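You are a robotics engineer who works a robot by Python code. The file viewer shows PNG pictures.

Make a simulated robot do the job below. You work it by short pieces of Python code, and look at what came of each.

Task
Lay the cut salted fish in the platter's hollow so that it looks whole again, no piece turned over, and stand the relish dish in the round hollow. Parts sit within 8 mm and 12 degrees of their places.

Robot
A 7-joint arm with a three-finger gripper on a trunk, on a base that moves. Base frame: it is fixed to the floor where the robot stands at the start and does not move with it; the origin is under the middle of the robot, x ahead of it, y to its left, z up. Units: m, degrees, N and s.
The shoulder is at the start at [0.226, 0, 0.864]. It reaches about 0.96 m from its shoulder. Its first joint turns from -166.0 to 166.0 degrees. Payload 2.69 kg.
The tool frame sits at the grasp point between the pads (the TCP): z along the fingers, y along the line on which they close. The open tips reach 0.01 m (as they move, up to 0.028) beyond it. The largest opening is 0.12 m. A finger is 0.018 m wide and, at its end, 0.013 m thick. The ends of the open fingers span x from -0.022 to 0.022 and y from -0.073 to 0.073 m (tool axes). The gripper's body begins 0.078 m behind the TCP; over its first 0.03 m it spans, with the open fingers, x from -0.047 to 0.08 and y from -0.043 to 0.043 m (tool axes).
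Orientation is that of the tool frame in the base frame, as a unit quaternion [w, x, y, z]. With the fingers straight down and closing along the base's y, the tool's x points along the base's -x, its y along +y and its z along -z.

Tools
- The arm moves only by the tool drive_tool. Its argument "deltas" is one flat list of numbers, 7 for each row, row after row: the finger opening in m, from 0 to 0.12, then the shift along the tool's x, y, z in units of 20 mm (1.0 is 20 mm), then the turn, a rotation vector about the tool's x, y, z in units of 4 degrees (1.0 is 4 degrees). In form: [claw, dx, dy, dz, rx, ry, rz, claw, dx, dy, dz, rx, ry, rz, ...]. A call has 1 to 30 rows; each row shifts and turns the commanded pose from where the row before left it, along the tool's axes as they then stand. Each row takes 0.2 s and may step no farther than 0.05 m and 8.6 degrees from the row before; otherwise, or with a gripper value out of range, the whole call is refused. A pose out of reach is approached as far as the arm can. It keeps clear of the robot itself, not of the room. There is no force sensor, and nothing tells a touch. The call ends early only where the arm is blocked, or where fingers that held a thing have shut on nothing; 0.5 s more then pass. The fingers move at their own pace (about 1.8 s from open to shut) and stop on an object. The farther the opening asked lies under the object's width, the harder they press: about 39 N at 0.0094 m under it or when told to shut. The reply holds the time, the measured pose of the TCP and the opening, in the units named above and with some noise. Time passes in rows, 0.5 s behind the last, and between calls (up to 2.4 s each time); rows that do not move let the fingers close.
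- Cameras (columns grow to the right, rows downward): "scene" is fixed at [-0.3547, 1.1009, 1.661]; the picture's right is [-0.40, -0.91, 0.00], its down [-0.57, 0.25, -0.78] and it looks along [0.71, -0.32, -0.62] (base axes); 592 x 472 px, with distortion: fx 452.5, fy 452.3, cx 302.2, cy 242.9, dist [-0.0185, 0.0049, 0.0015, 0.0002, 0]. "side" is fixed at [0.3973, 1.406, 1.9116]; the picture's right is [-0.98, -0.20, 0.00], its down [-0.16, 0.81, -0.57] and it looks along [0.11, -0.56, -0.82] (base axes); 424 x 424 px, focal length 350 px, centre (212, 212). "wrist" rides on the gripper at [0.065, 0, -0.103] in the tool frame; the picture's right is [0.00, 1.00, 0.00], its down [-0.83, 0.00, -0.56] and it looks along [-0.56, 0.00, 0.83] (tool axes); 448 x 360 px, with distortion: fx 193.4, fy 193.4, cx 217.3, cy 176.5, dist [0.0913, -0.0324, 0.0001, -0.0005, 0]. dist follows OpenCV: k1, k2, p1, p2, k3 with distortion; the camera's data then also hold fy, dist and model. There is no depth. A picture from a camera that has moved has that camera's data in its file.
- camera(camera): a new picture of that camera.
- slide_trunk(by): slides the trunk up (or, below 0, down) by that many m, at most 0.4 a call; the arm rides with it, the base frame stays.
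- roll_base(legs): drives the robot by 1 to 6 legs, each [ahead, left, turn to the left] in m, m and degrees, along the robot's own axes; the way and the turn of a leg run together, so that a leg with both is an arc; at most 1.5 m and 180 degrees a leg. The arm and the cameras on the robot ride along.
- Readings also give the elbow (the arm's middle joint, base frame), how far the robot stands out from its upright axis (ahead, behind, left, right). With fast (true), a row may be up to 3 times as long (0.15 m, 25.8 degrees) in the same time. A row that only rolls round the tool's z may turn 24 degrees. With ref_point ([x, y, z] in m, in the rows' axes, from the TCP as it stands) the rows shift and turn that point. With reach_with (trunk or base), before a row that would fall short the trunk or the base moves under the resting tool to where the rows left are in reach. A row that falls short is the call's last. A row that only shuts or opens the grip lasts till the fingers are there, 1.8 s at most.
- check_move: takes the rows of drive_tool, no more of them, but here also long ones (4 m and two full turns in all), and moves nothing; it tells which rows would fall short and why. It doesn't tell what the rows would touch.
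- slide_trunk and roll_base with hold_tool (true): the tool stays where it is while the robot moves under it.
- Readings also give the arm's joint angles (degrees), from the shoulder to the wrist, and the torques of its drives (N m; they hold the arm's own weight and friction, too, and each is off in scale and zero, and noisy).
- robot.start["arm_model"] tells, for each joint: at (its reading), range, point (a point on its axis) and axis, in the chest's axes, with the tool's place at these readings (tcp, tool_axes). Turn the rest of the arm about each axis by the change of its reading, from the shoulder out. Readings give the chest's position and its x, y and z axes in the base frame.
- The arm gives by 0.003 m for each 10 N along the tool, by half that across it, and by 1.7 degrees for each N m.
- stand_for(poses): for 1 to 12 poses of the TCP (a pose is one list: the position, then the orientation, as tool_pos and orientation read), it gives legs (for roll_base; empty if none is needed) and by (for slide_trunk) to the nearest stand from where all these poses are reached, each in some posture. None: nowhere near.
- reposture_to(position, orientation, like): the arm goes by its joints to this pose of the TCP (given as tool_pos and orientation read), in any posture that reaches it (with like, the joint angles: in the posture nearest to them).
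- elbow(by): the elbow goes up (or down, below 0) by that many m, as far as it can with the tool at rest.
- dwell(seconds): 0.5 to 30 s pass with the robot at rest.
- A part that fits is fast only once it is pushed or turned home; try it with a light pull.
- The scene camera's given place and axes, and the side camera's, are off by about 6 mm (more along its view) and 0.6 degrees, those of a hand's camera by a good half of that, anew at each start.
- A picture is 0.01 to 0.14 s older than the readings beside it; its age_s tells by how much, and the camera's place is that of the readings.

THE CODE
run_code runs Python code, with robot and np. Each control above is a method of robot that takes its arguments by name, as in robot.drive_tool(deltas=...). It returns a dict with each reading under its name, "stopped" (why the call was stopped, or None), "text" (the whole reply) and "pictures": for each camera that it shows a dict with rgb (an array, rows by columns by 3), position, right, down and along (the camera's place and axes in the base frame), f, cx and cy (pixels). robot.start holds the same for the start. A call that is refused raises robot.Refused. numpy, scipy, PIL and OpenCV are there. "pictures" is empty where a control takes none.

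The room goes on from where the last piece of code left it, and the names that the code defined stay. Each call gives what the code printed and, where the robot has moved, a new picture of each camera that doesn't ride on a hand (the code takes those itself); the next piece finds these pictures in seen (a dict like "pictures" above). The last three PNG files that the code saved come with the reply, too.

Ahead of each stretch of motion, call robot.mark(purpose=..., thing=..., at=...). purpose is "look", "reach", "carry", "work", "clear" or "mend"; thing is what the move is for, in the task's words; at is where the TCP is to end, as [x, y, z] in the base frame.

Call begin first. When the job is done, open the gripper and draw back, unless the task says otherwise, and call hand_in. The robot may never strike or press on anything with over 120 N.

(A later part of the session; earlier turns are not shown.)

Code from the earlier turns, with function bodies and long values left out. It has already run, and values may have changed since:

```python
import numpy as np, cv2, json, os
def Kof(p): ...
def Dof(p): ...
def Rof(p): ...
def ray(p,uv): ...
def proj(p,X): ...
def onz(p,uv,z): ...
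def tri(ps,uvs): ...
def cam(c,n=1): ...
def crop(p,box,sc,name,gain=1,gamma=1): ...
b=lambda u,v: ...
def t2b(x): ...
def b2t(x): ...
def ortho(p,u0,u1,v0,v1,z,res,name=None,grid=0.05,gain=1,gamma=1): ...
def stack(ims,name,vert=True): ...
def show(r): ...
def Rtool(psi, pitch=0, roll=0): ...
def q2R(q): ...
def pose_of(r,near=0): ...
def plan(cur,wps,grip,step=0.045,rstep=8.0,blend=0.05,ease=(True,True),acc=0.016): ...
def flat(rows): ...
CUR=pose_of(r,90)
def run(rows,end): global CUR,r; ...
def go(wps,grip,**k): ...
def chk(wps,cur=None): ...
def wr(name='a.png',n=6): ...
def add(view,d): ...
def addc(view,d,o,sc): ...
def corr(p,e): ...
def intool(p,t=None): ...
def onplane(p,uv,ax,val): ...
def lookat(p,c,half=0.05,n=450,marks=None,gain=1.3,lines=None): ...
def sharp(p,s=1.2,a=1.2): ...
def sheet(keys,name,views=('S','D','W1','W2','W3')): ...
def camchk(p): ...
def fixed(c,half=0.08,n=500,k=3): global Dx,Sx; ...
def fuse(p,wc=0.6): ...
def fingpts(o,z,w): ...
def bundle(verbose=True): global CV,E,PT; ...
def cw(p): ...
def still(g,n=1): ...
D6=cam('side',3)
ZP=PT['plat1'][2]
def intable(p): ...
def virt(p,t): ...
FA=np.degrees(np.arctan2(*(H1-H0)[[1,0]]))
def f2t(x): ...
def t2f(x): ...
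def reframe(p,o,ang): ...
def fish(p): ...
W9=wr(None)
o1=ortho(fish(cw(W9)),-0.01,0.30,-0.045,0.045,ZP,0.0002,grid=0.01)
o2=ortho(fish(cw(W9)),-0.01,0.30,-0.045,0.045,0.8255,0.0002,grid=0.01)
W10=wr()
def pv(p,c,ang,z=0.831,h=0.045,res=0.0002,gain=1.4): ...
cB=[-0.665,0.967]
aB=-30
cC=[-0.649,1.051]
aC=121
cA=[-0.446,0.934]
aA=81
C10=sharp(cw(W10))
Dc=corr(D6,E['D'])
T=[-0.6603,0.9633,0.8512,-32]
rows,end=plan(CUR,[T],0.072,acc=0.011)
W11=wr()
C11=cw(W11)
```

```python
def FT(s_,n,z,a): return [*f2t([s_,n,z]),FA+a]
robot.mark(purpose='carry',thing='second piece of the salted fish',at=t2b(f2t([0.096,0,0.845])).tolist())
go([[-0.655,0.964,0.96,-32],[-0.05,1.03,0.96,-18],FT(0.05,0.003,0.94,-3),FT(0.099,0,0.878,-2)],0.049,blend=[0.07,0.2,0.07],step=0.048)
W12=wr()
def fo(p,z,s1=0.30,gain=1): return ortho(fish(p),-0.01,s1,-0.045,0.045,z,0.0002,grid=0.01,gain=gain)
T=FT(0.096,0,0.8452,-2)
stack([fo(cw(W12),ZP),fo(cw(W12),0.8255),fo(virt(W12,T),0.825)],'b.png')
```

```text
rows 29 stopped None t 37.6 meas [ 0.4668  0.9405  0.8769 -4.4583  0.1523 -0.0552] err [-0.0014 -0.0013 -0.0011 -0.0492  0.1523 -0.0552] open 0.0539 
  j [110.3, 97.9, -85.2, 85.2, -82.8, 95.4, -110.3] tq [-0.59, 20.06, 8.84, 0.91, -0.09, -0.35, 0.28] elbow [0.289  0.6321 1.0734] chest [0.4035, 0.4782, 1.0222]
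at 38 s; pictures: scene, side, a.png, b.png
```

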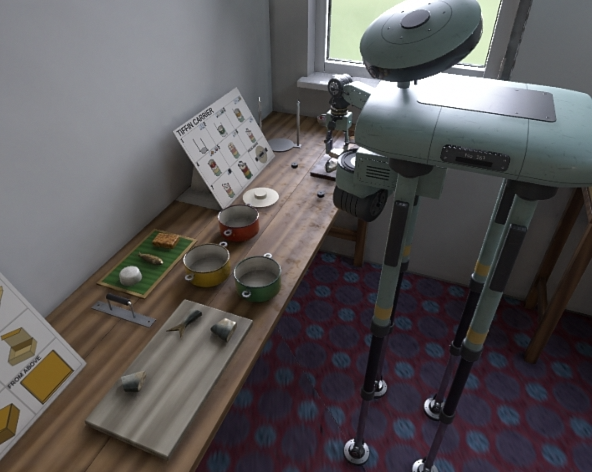

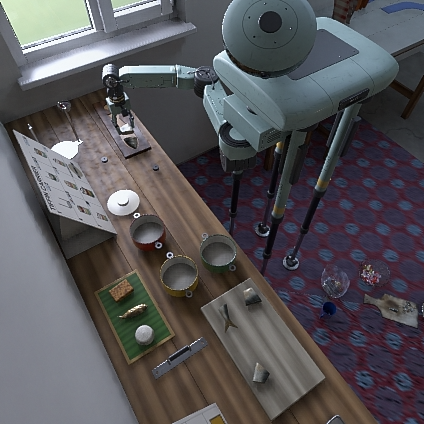

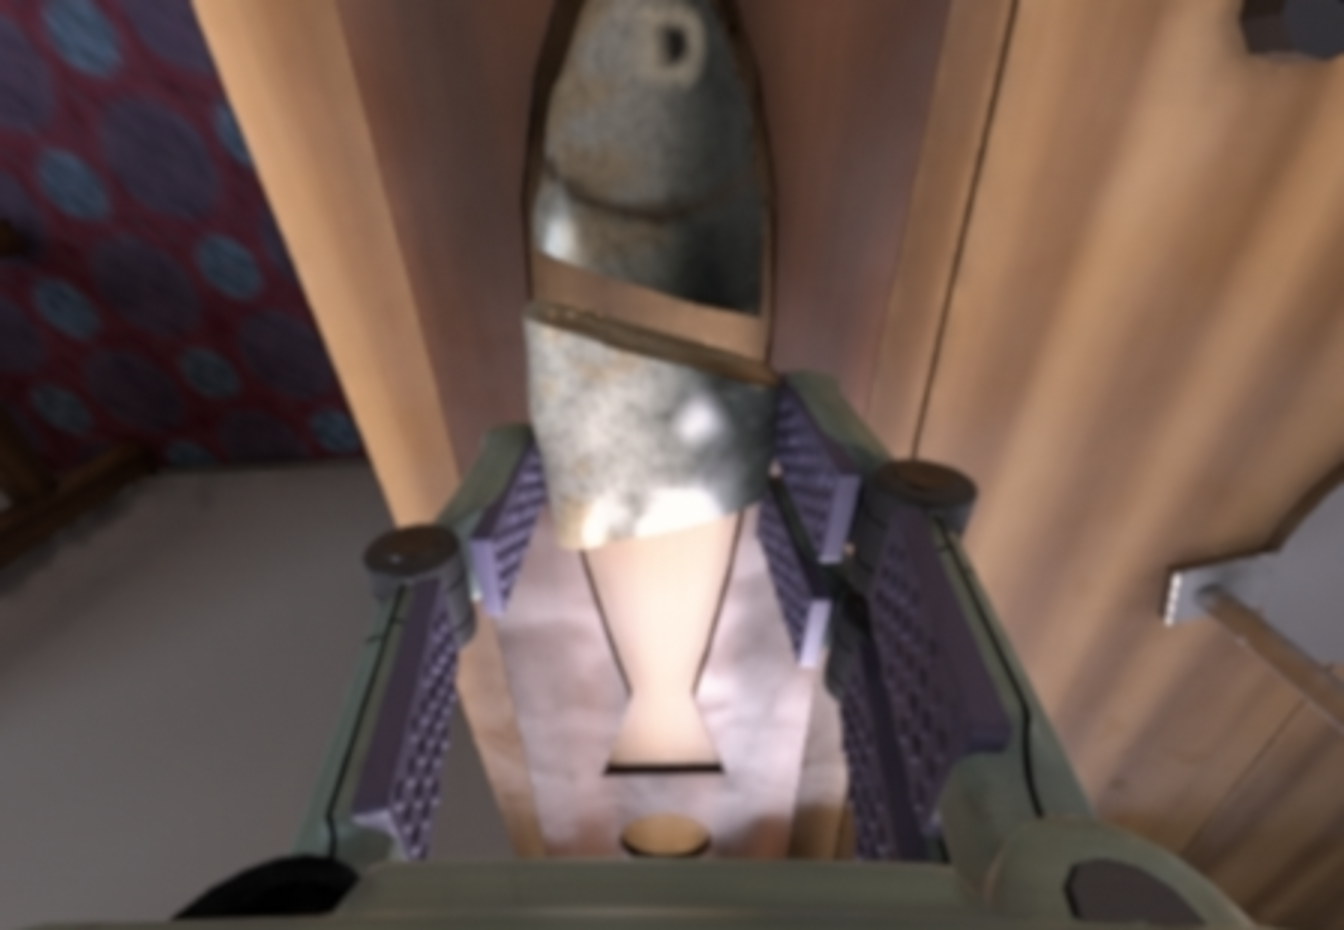

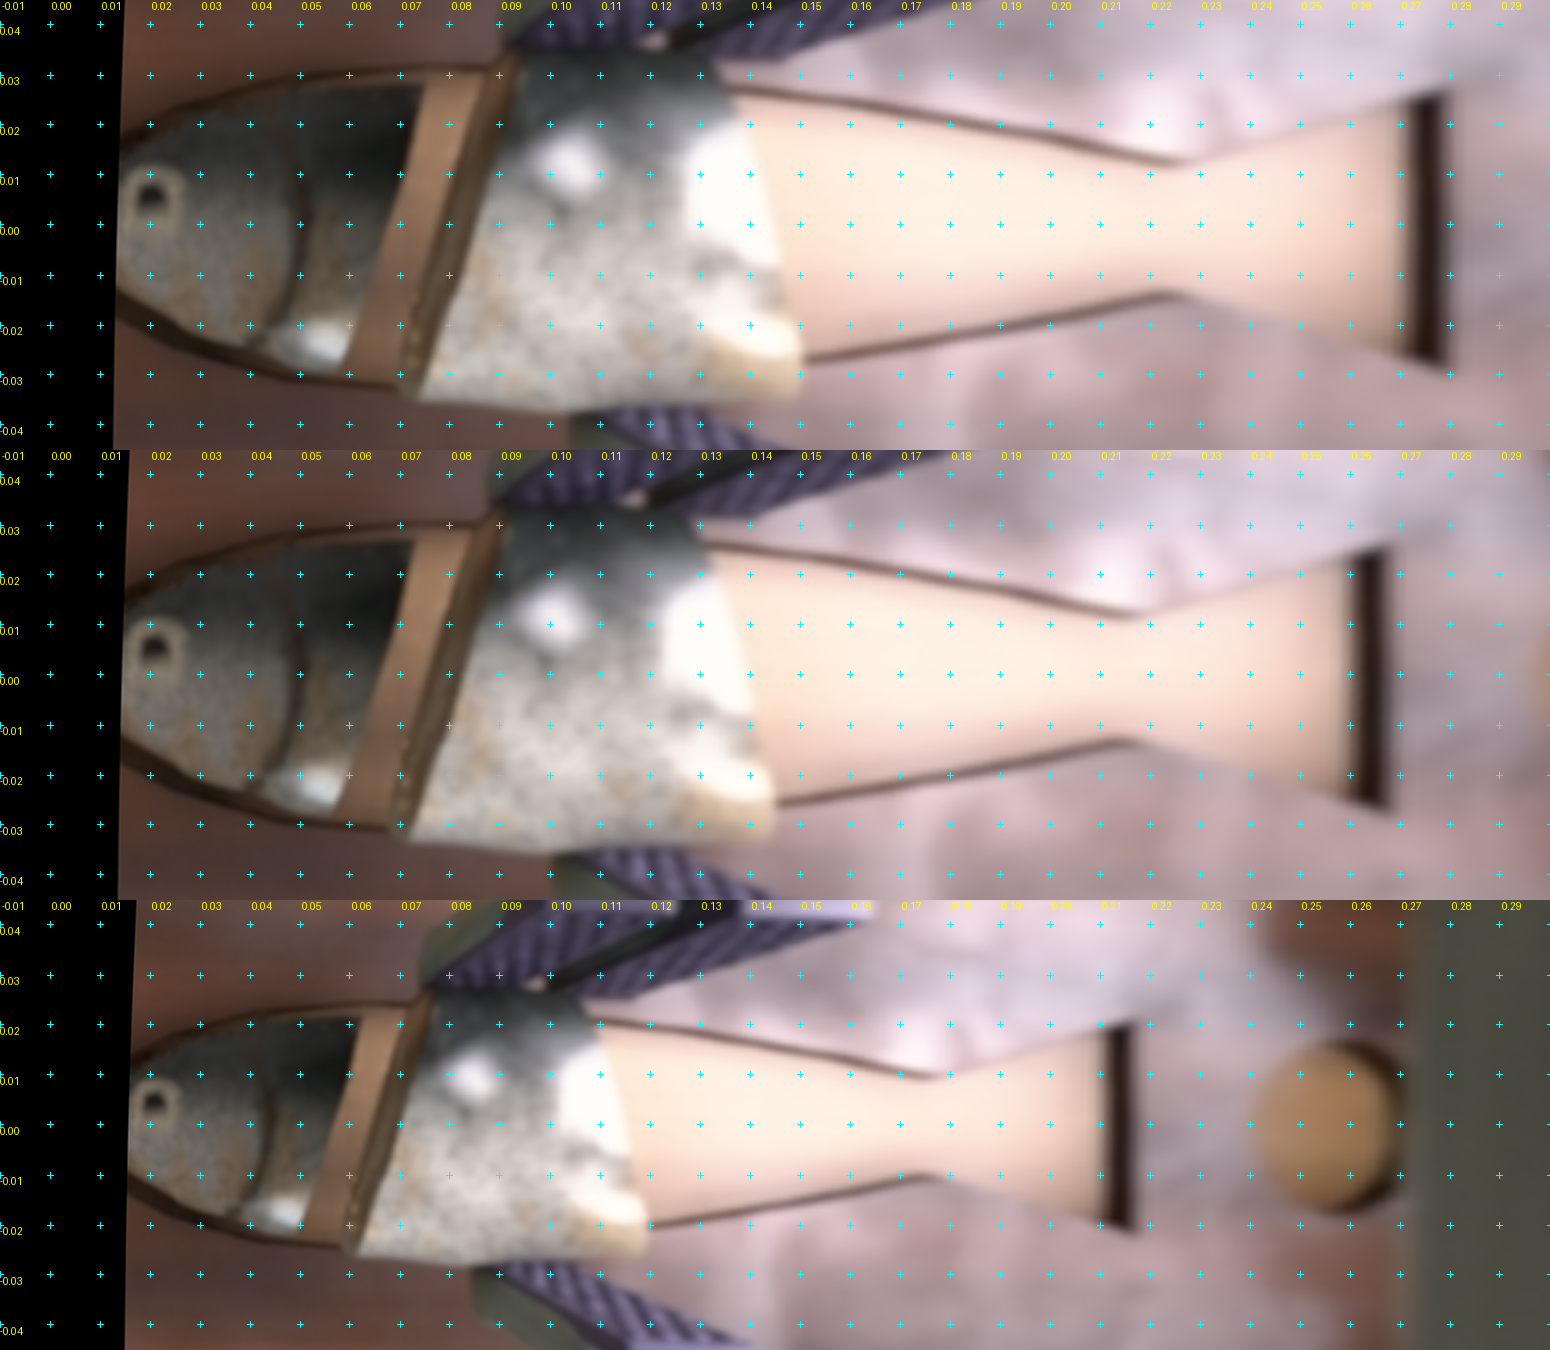

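```python
go([FT(0.0975,0,0.853,-2),FT(0.0955,0,0.8452,-2)],0.049,acc=0.007,blend=0.006)
W13=wr()
stack([fo(cw(W13),ZP),fo(cw(W13),0.8255)],'b.png');print(t2f(cw(W13)['tt']))
```

```text
rows 5 stopped None t 38.8 meas [ 0.4638  0.9417  0.8446 -4.4585  0.3598  0.0419] err [-0.0009 -0.0003 -0.0006 -0.0494  0.3598  0.0419] open 0.0539 
  j [110.9, 95.6, -87.3, 87.2, -84.8, 92.9, -109.1] tq [-1.06, 19.13, 8.61, 1.3, 0.24, -0.12, 0.23] elbow [0.2858 0.6275 1.0583] chest [0.4034, 0.4781, 1.0222]
[0.0955 0.0002 0.8449]
at 39 s; pictures: scene, side, a.png, b.png
```

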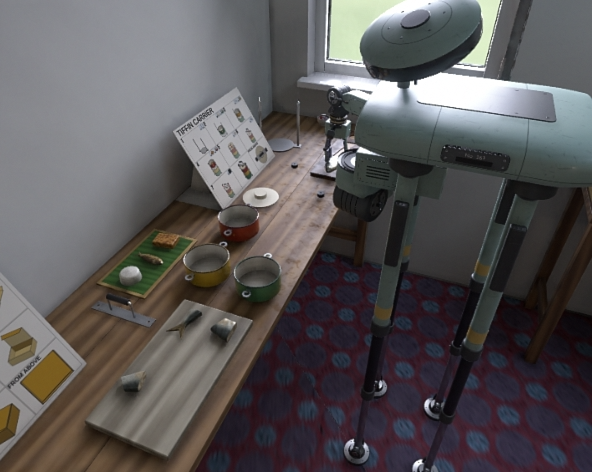

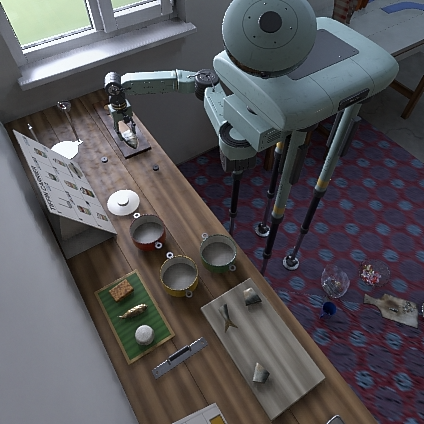

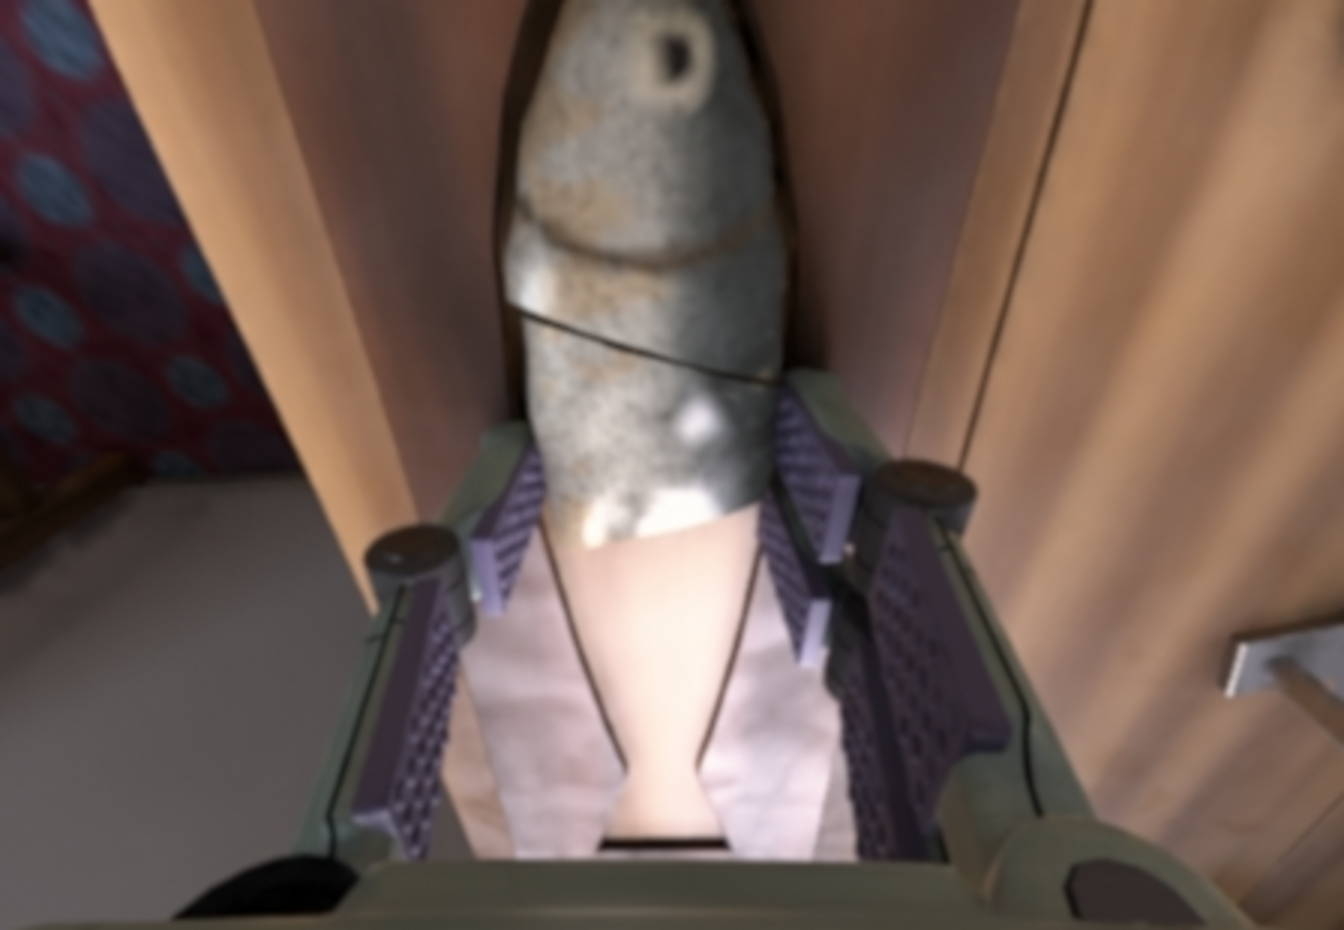

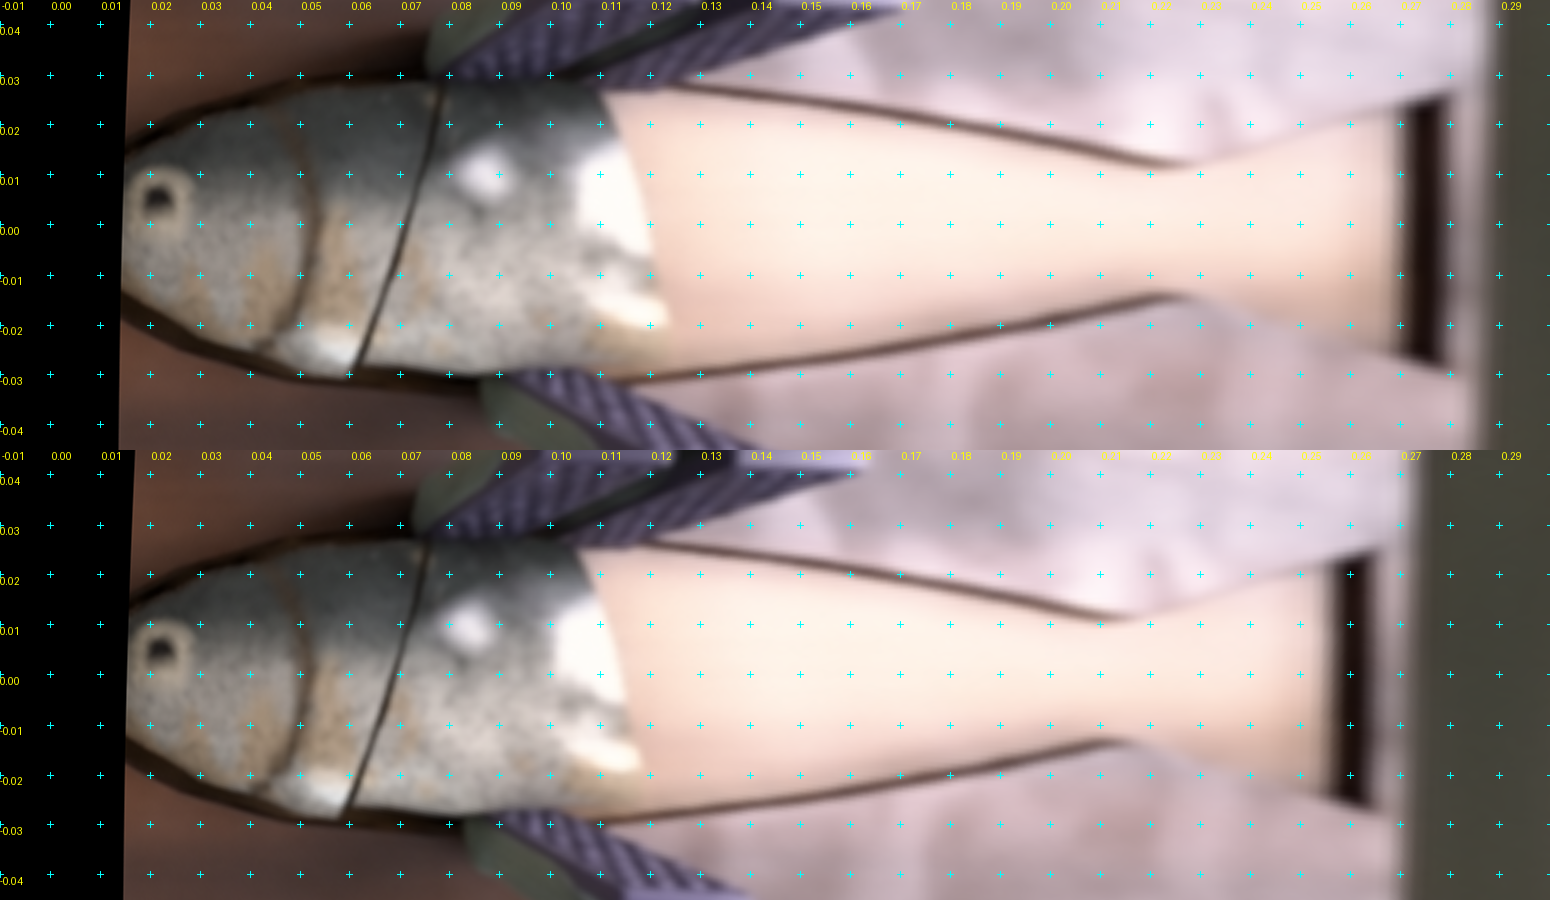

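```python
def release(thing,g,z=0.90):
    t=CUR.copy();t[2]=z
    robot.mark(purpose='clear',thing=thing,at=t2b(t[:3]).tolist())
    rows,end=plan(CUR,[t],g,ease=(True,False))
    run(np.r_[still(g),rows],end)
    p=wr(None)
    stack([fo(cw(p),ZP),fo(cw(p),0.8245)],'c.png')
    return p
W14=release('second piece of the salted fish',0.072)
robot.mark(purpose='reach',thing='third piece of the salted fish',at=t2b([-0.445,0.935,0.851]).tolist())
go([[0.40,0.955,0.955,1],[-0.05,1.03,0.955,38],[-0.41,0.942,0.955,70],[-0.445,0.935,0.893,74]],0.072,blend=[0.06,0.2,0.05],step=0.048)
W15=wr()
C15=sharp(cw(W15));cA=[-0.445,0.935];aA=77
stack([pv(C15,cA,aA,0.830),pv(Dc,cA,aA,0.830)],'b.png',False);print(C15['tt'])
```

```text
rows 4 stopped None t 40.5 meas [ 0.4643  0.9424  0.9008 -4.4586 -0.159  -0.2009] err [-0.0003  0.0005  0.0008 -0.0496 -0.159  -0.2009] open 0.072 
  j [110.1, 99.6, -83.8, 84.7, -80.8, 97.2, -110.1] tq [-1.75, 19.63, 8.09, -0.14, 0.01, -0.17, 0.25] elbow [0.2848 0.6313 1.0846] chest [0.4036, 0.4781, 1.0221]
rows 23 stopped None t 45.7 meas [-0.4447  0.9353  0.8927 73.828   0.0278  0.1112] err [ 0.0003  0.0003 -0.0003 -0.172   0.0278  0.1112] open 0.072 
  j [-2.1, 107.6, -85.1, 113.8, -71.9, 87.3, -47.8] tq [-0.92, 14.95, 8.49, -0.79, -0.05, -0.31, 0.25] elbow [-0.1081  1.0633  1.1336] chest [0.405, 0.4778, 1.0228]
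[-0.4445  0.9356  0.8928]
at 46 s; pictures: scene, side, c.png, a.png, b.png
```

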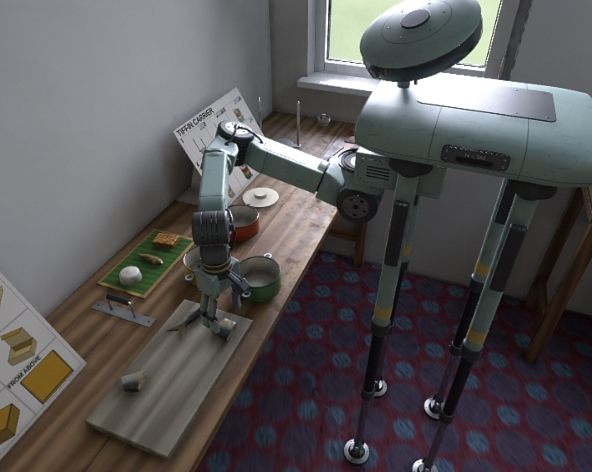

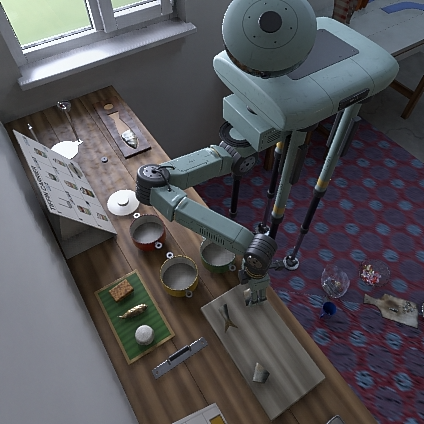

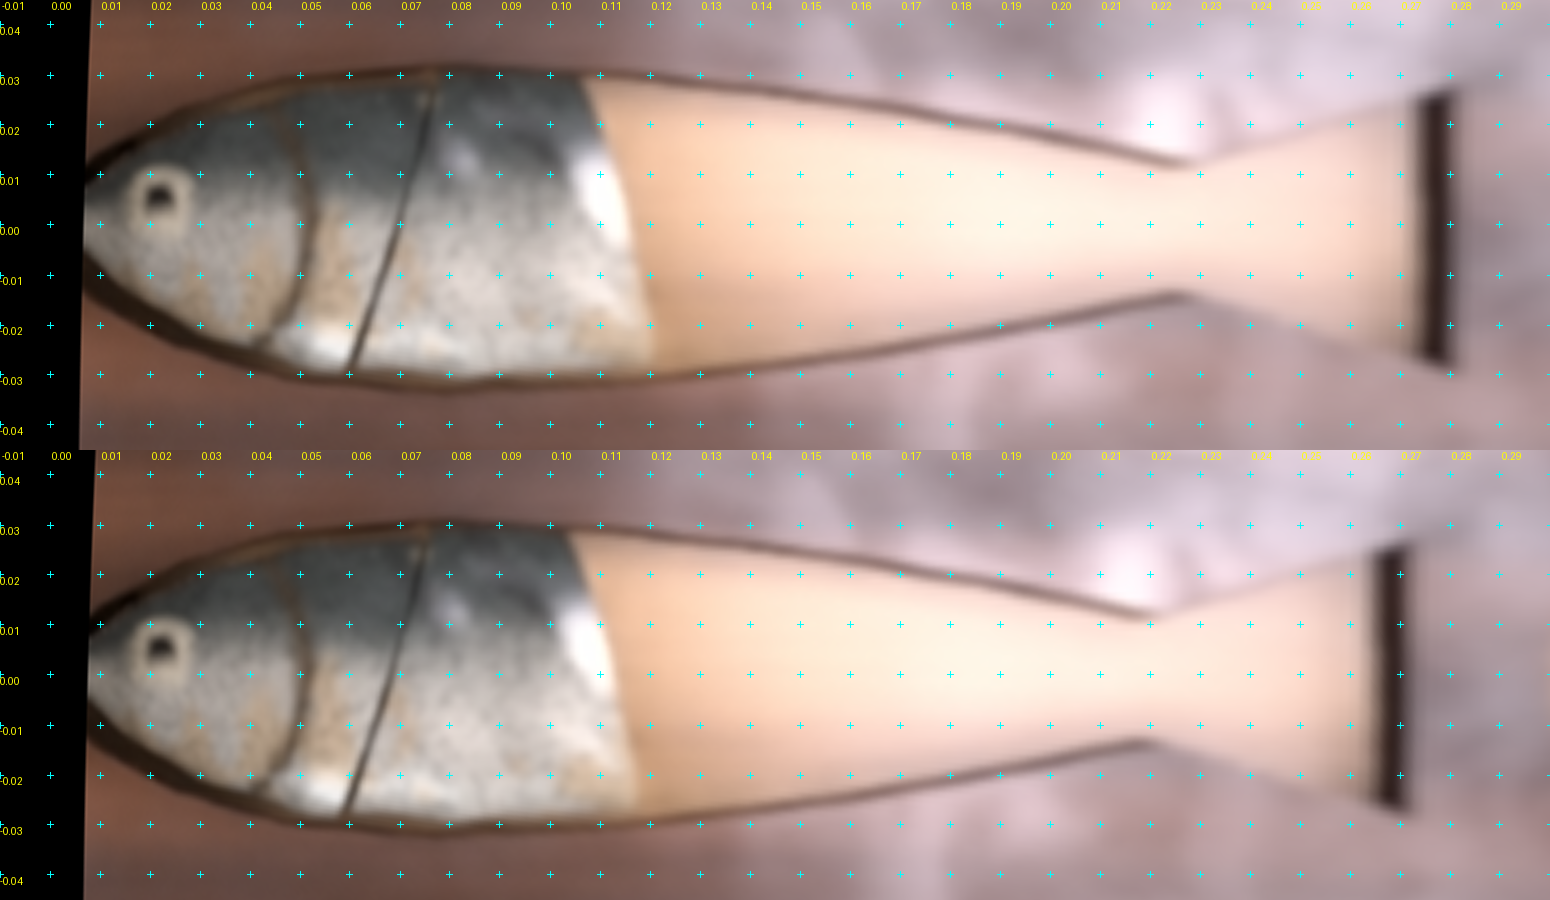

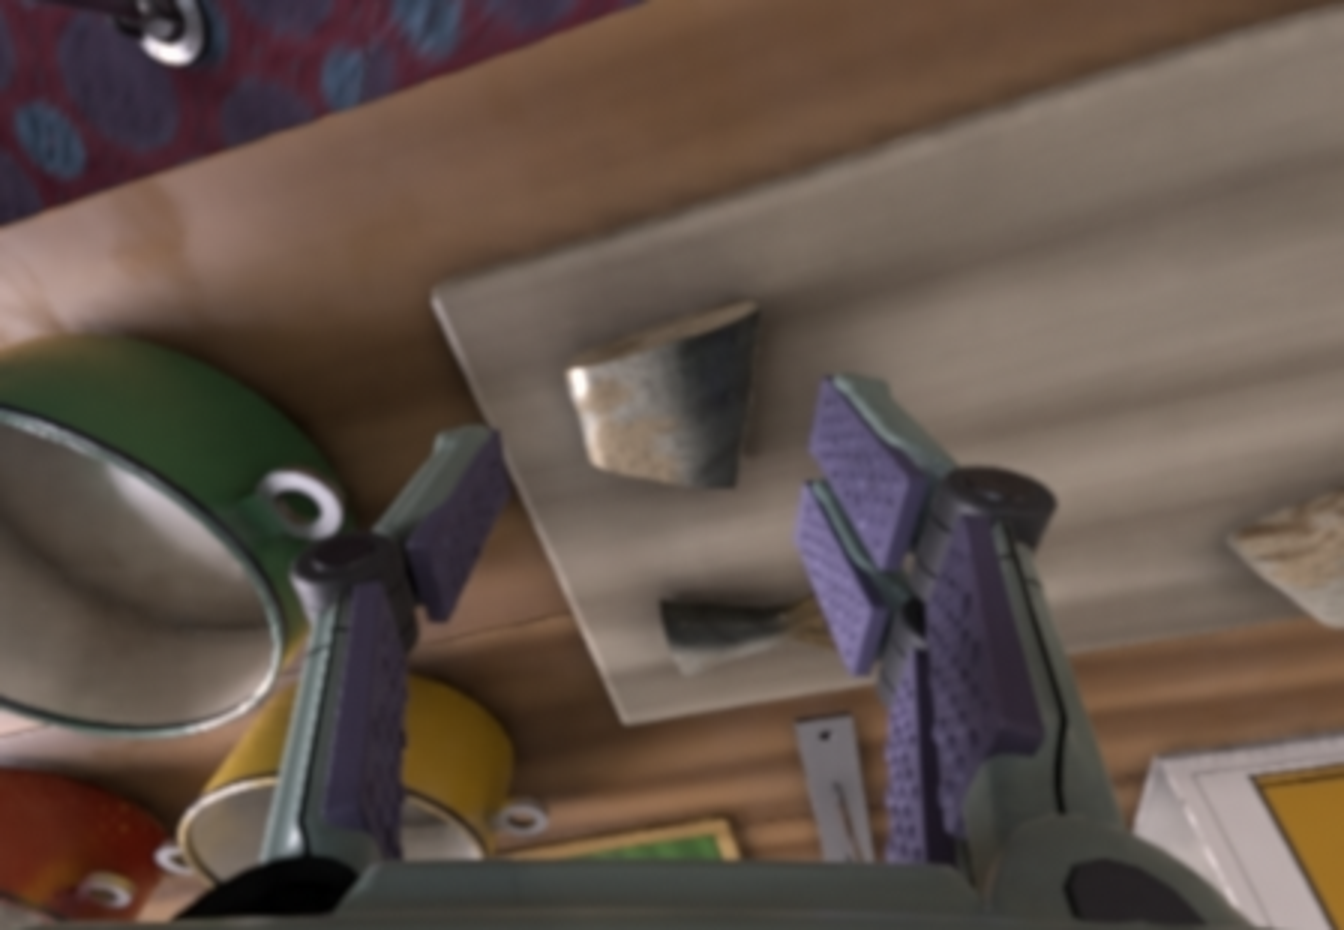

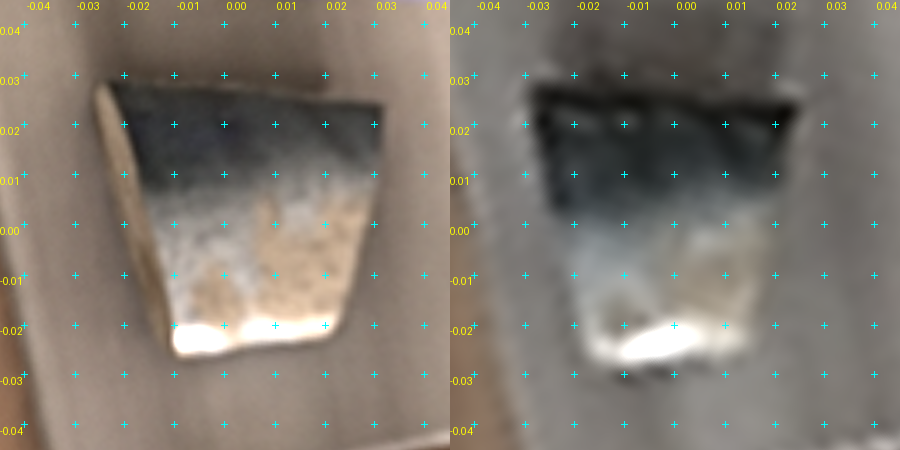

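```python
T=[-0.4455,0.9372,0.8510,72.3]
robot.mark(purpose='reach',thing='third piece of the salted fish',at=t2b(T[:3]).tolist())
rows,end=plan(CUR,[T],0.068,acc=0.011)
run(np.r_[rows,still(0.045)],end)
W16=wr()
C16=cw(W16);print(C16['tt'])
stack([pv(sharp(C16),cA,aA)]+fixed([-0.445,0.937,0.84],n=450),'b.png',False)
stack([fo(cw(W14),0.8255),fo(virt(W16,FT(0.1325,0,0.8449,-4.7)),0.8255)],'c.png')
```

```text
rows 5 stopped None t 47.7 meas [-0.4468  0.937   0.8509 72.4106 -0.138  -0.085 ] err [-0.0013 -0.0002 -0.0001  0.1106 -0.138  -0.085 ] open 0.0501 
  j [-2.7, 105.0, -89.7, 115.0, -76.1, 84.0, -45.6] tq [-0.65, 14.75, 8.3, -0.91, 0.05, -0.2, 0.23] elbow [-0.1126  1.0707  1.115 ] chest [0.4049, 0.4778, 1.0228]
[-0.446   0.9371  0.8509]
at 48 s; pictures: scene, side, a.png, b.png, c.png
```

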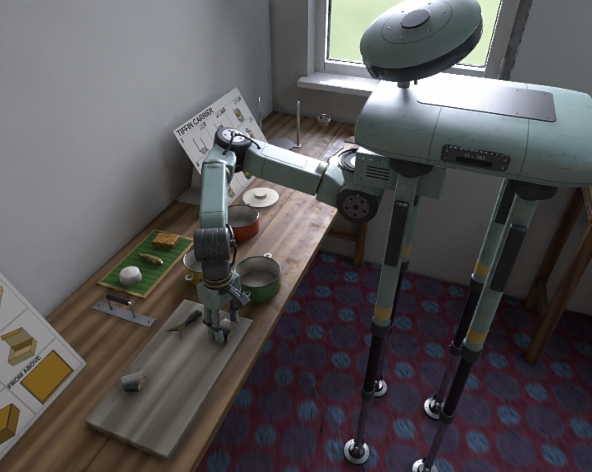

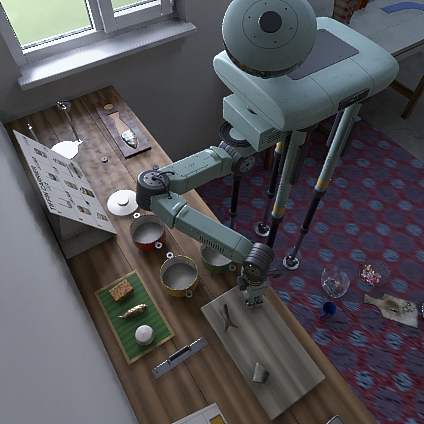

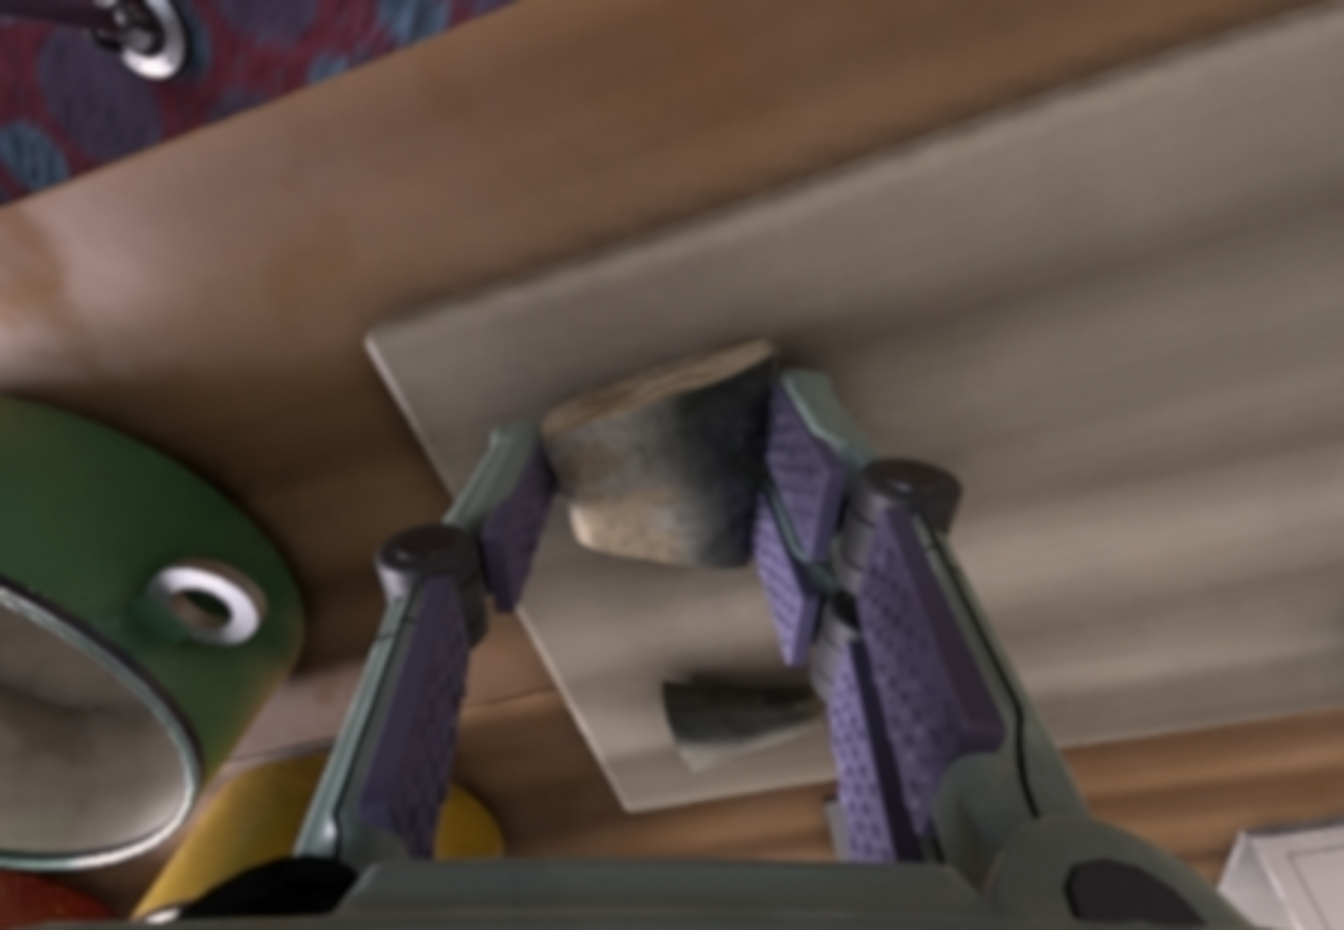

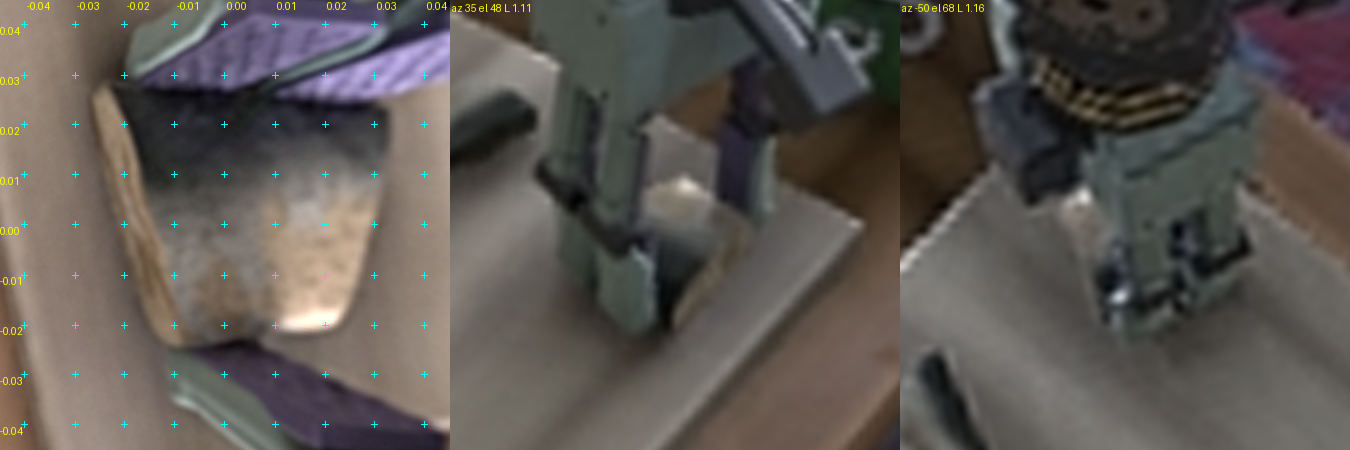

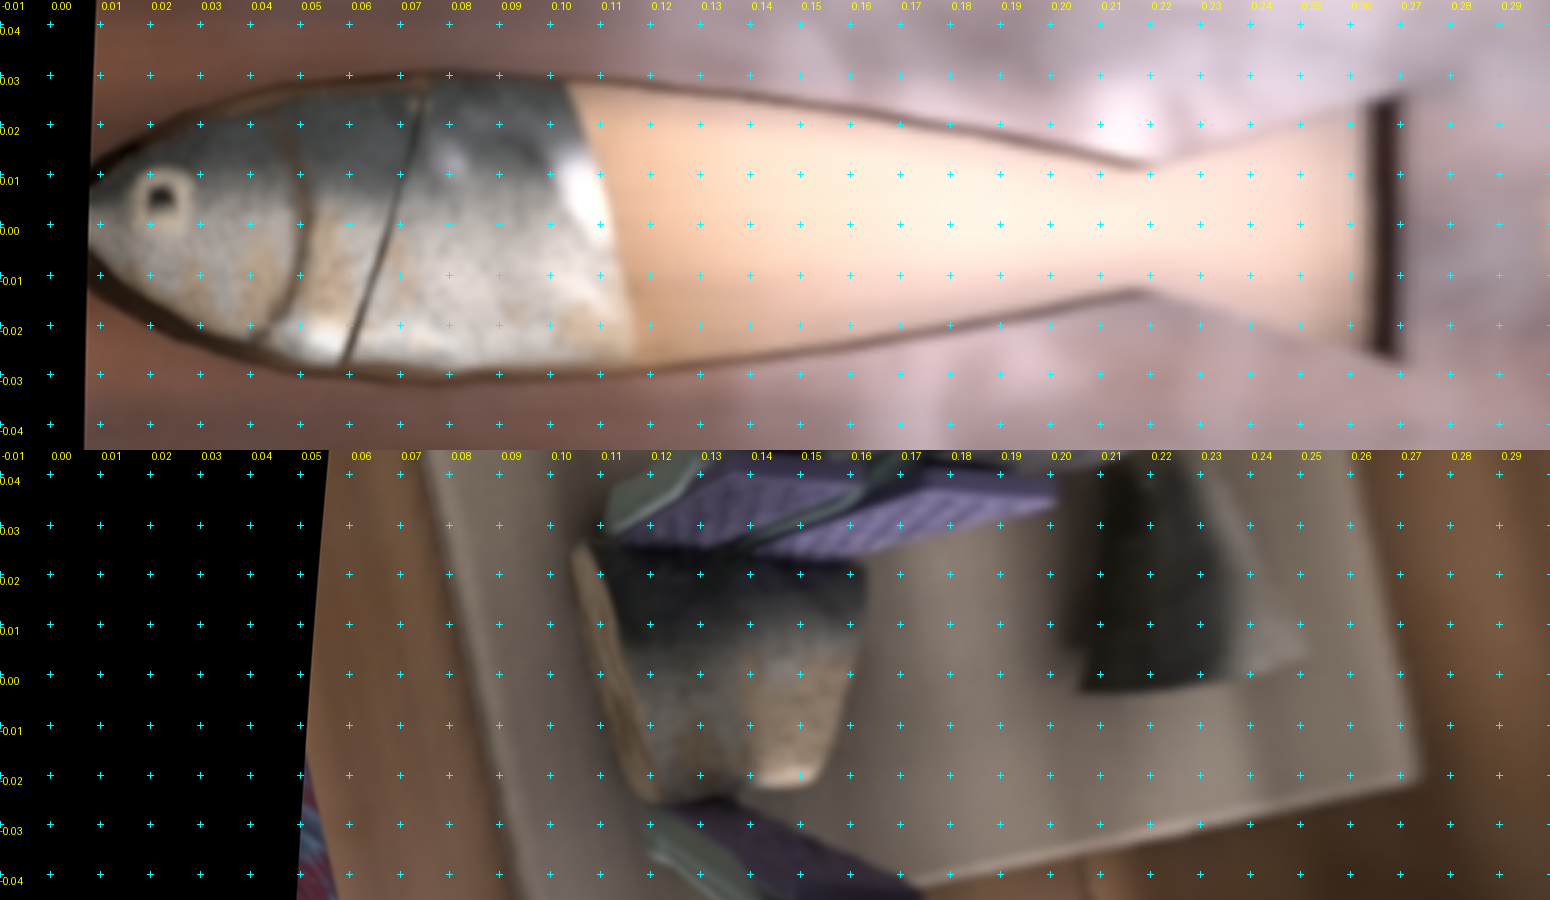

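```python
robot.mark(purpose='carry',thing='third piece of the salted fish',at=t2b(f2t([0.1305,0,0.845])).tolist())
go([[-0.4455,0.9372,0.96,71],[-0.05,1.03,0.96,38],FT(0.09,0.003,0.94,-2),FT(0.134,0,0.878,-4.7)],0.045,blend=[0.055,0.2,0.07],step=0.048)
W17=wr()
T=FT(0.1305,0,0.8449,-4.7)
stack([fo(cw(W17),ZP),fo(cw(W17),0.8255),fo(virt(W17,T),0.8255)],'b.png')
```

```text
rows 26 stopped None t 53.5 meas [ 0.5036  0.9409  0.879  -7.0201  0.0009  0.2562] err [0.0005 0.0005 0.001  0.0889 0.0009 0.2562] open 0.0491 
  j [107.2, 97.3, -85.4, 76.1, -83.8, 96.1, -113.5] tq [-1.83, 21.44, 8.49, 0.82, 0.03, -0.31, 0.26] elbow [0.2898 0.6486 1.0719] chest [0.405, 0.4779, 1.0224]
at 54 s; pictures: scene, side, a.png, b.png
```

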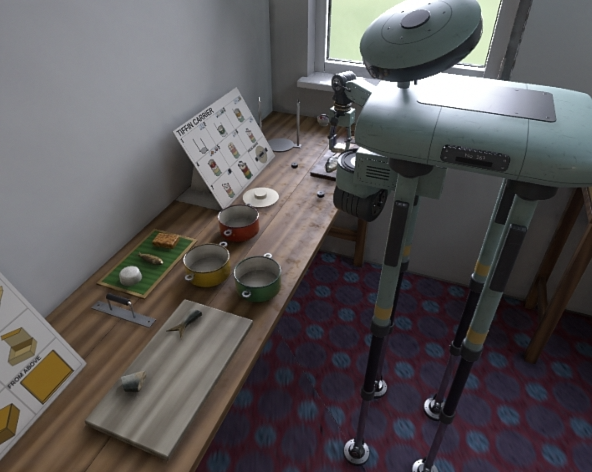

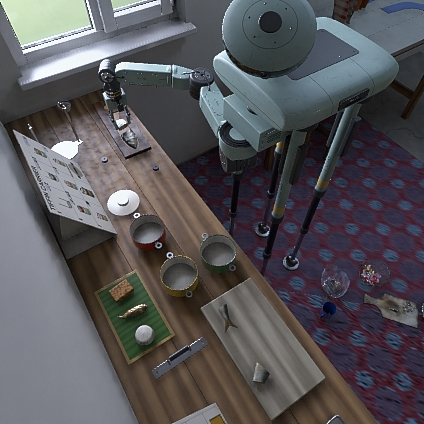

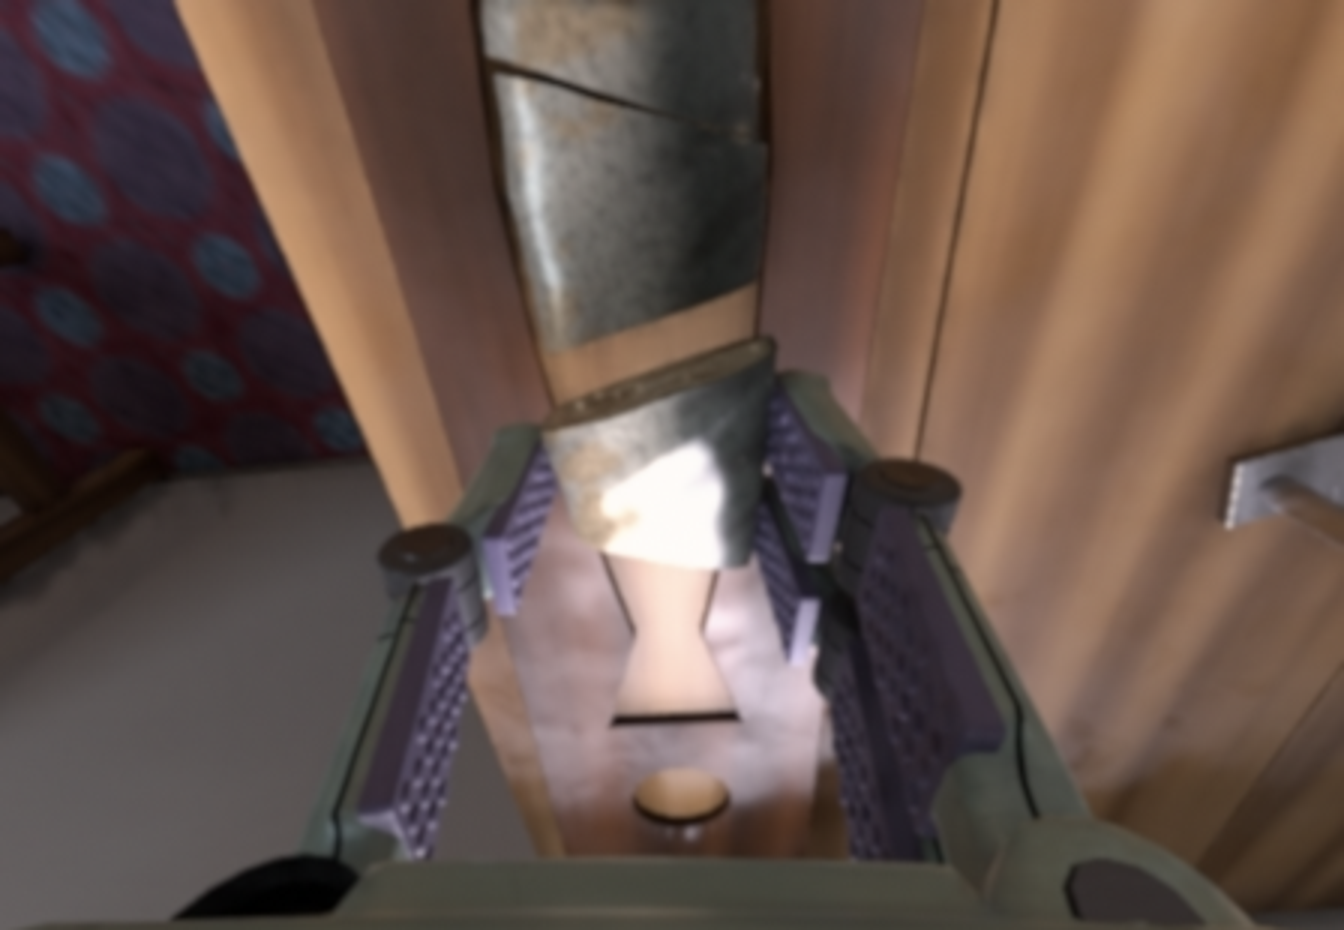

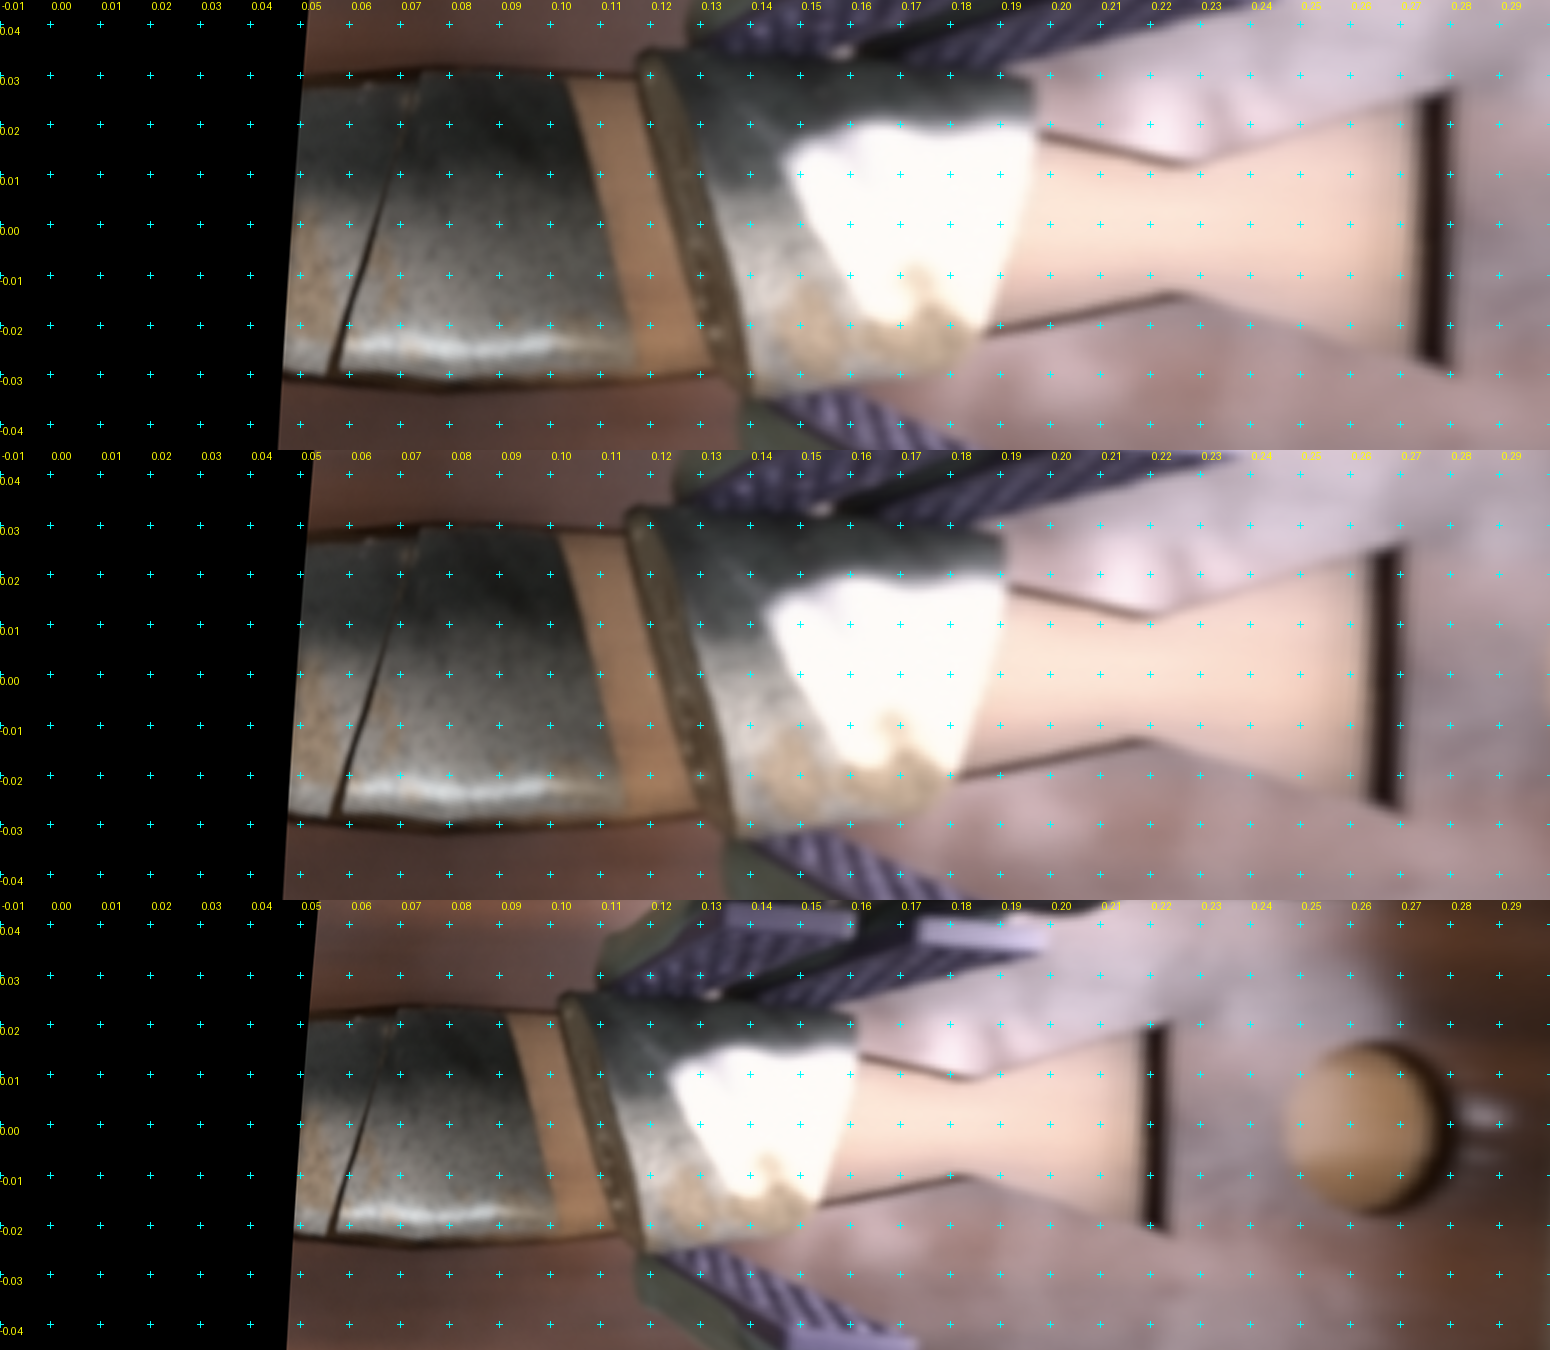

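```python
go([FT(0.1318,0.0003,0.853,-5),FT(0.1296,0.0003,0.8449,-5)],0.045,acc=0.007,blend=0.006)
W18=wr()
stack([fo(cw(W18),ZP),fo(cw(W18),0.8255)],'b.png');print(t2f(cw(W18)['tt']))
cC=[-0.649,1.051];aC=121
stack([pv(p,cC,aC,0.829) for p in(C10,sharp(C11),Dc)],'c.png',False)
chk([[*CUR[:2],0.95,0],[-0.05,1.03,0.955,50],[-0.6,1.05,0.955,105],[-0.65,1.053,0.89,112],[-0.65,1.053,0.85,112]])
```

```text
rows 5 stopped None t 54.7 meas [ 0.4995  0.942   0.8456 -7.2762 -0.1022  0.2051] err [ 0.0008  0.0011  0.0007  0.1329 -0.1022  0.2051] open 0.0491 
  j [107.8, 95.0, -87.3, 78.2, -85.6, 93.6, -112.1] tq [-0.97, 20.17, 7.16, 1.5, 0.39, 0.06, 0.36] elbow [0.2916 0.6439 1.0548] chest [0.4049, 0.4779, 1.0225]
[0.1307 0.0012 0.8458]
11 every row is in reach
at 55 s; pictures: scene, side, a.png, b.png, c.png
```

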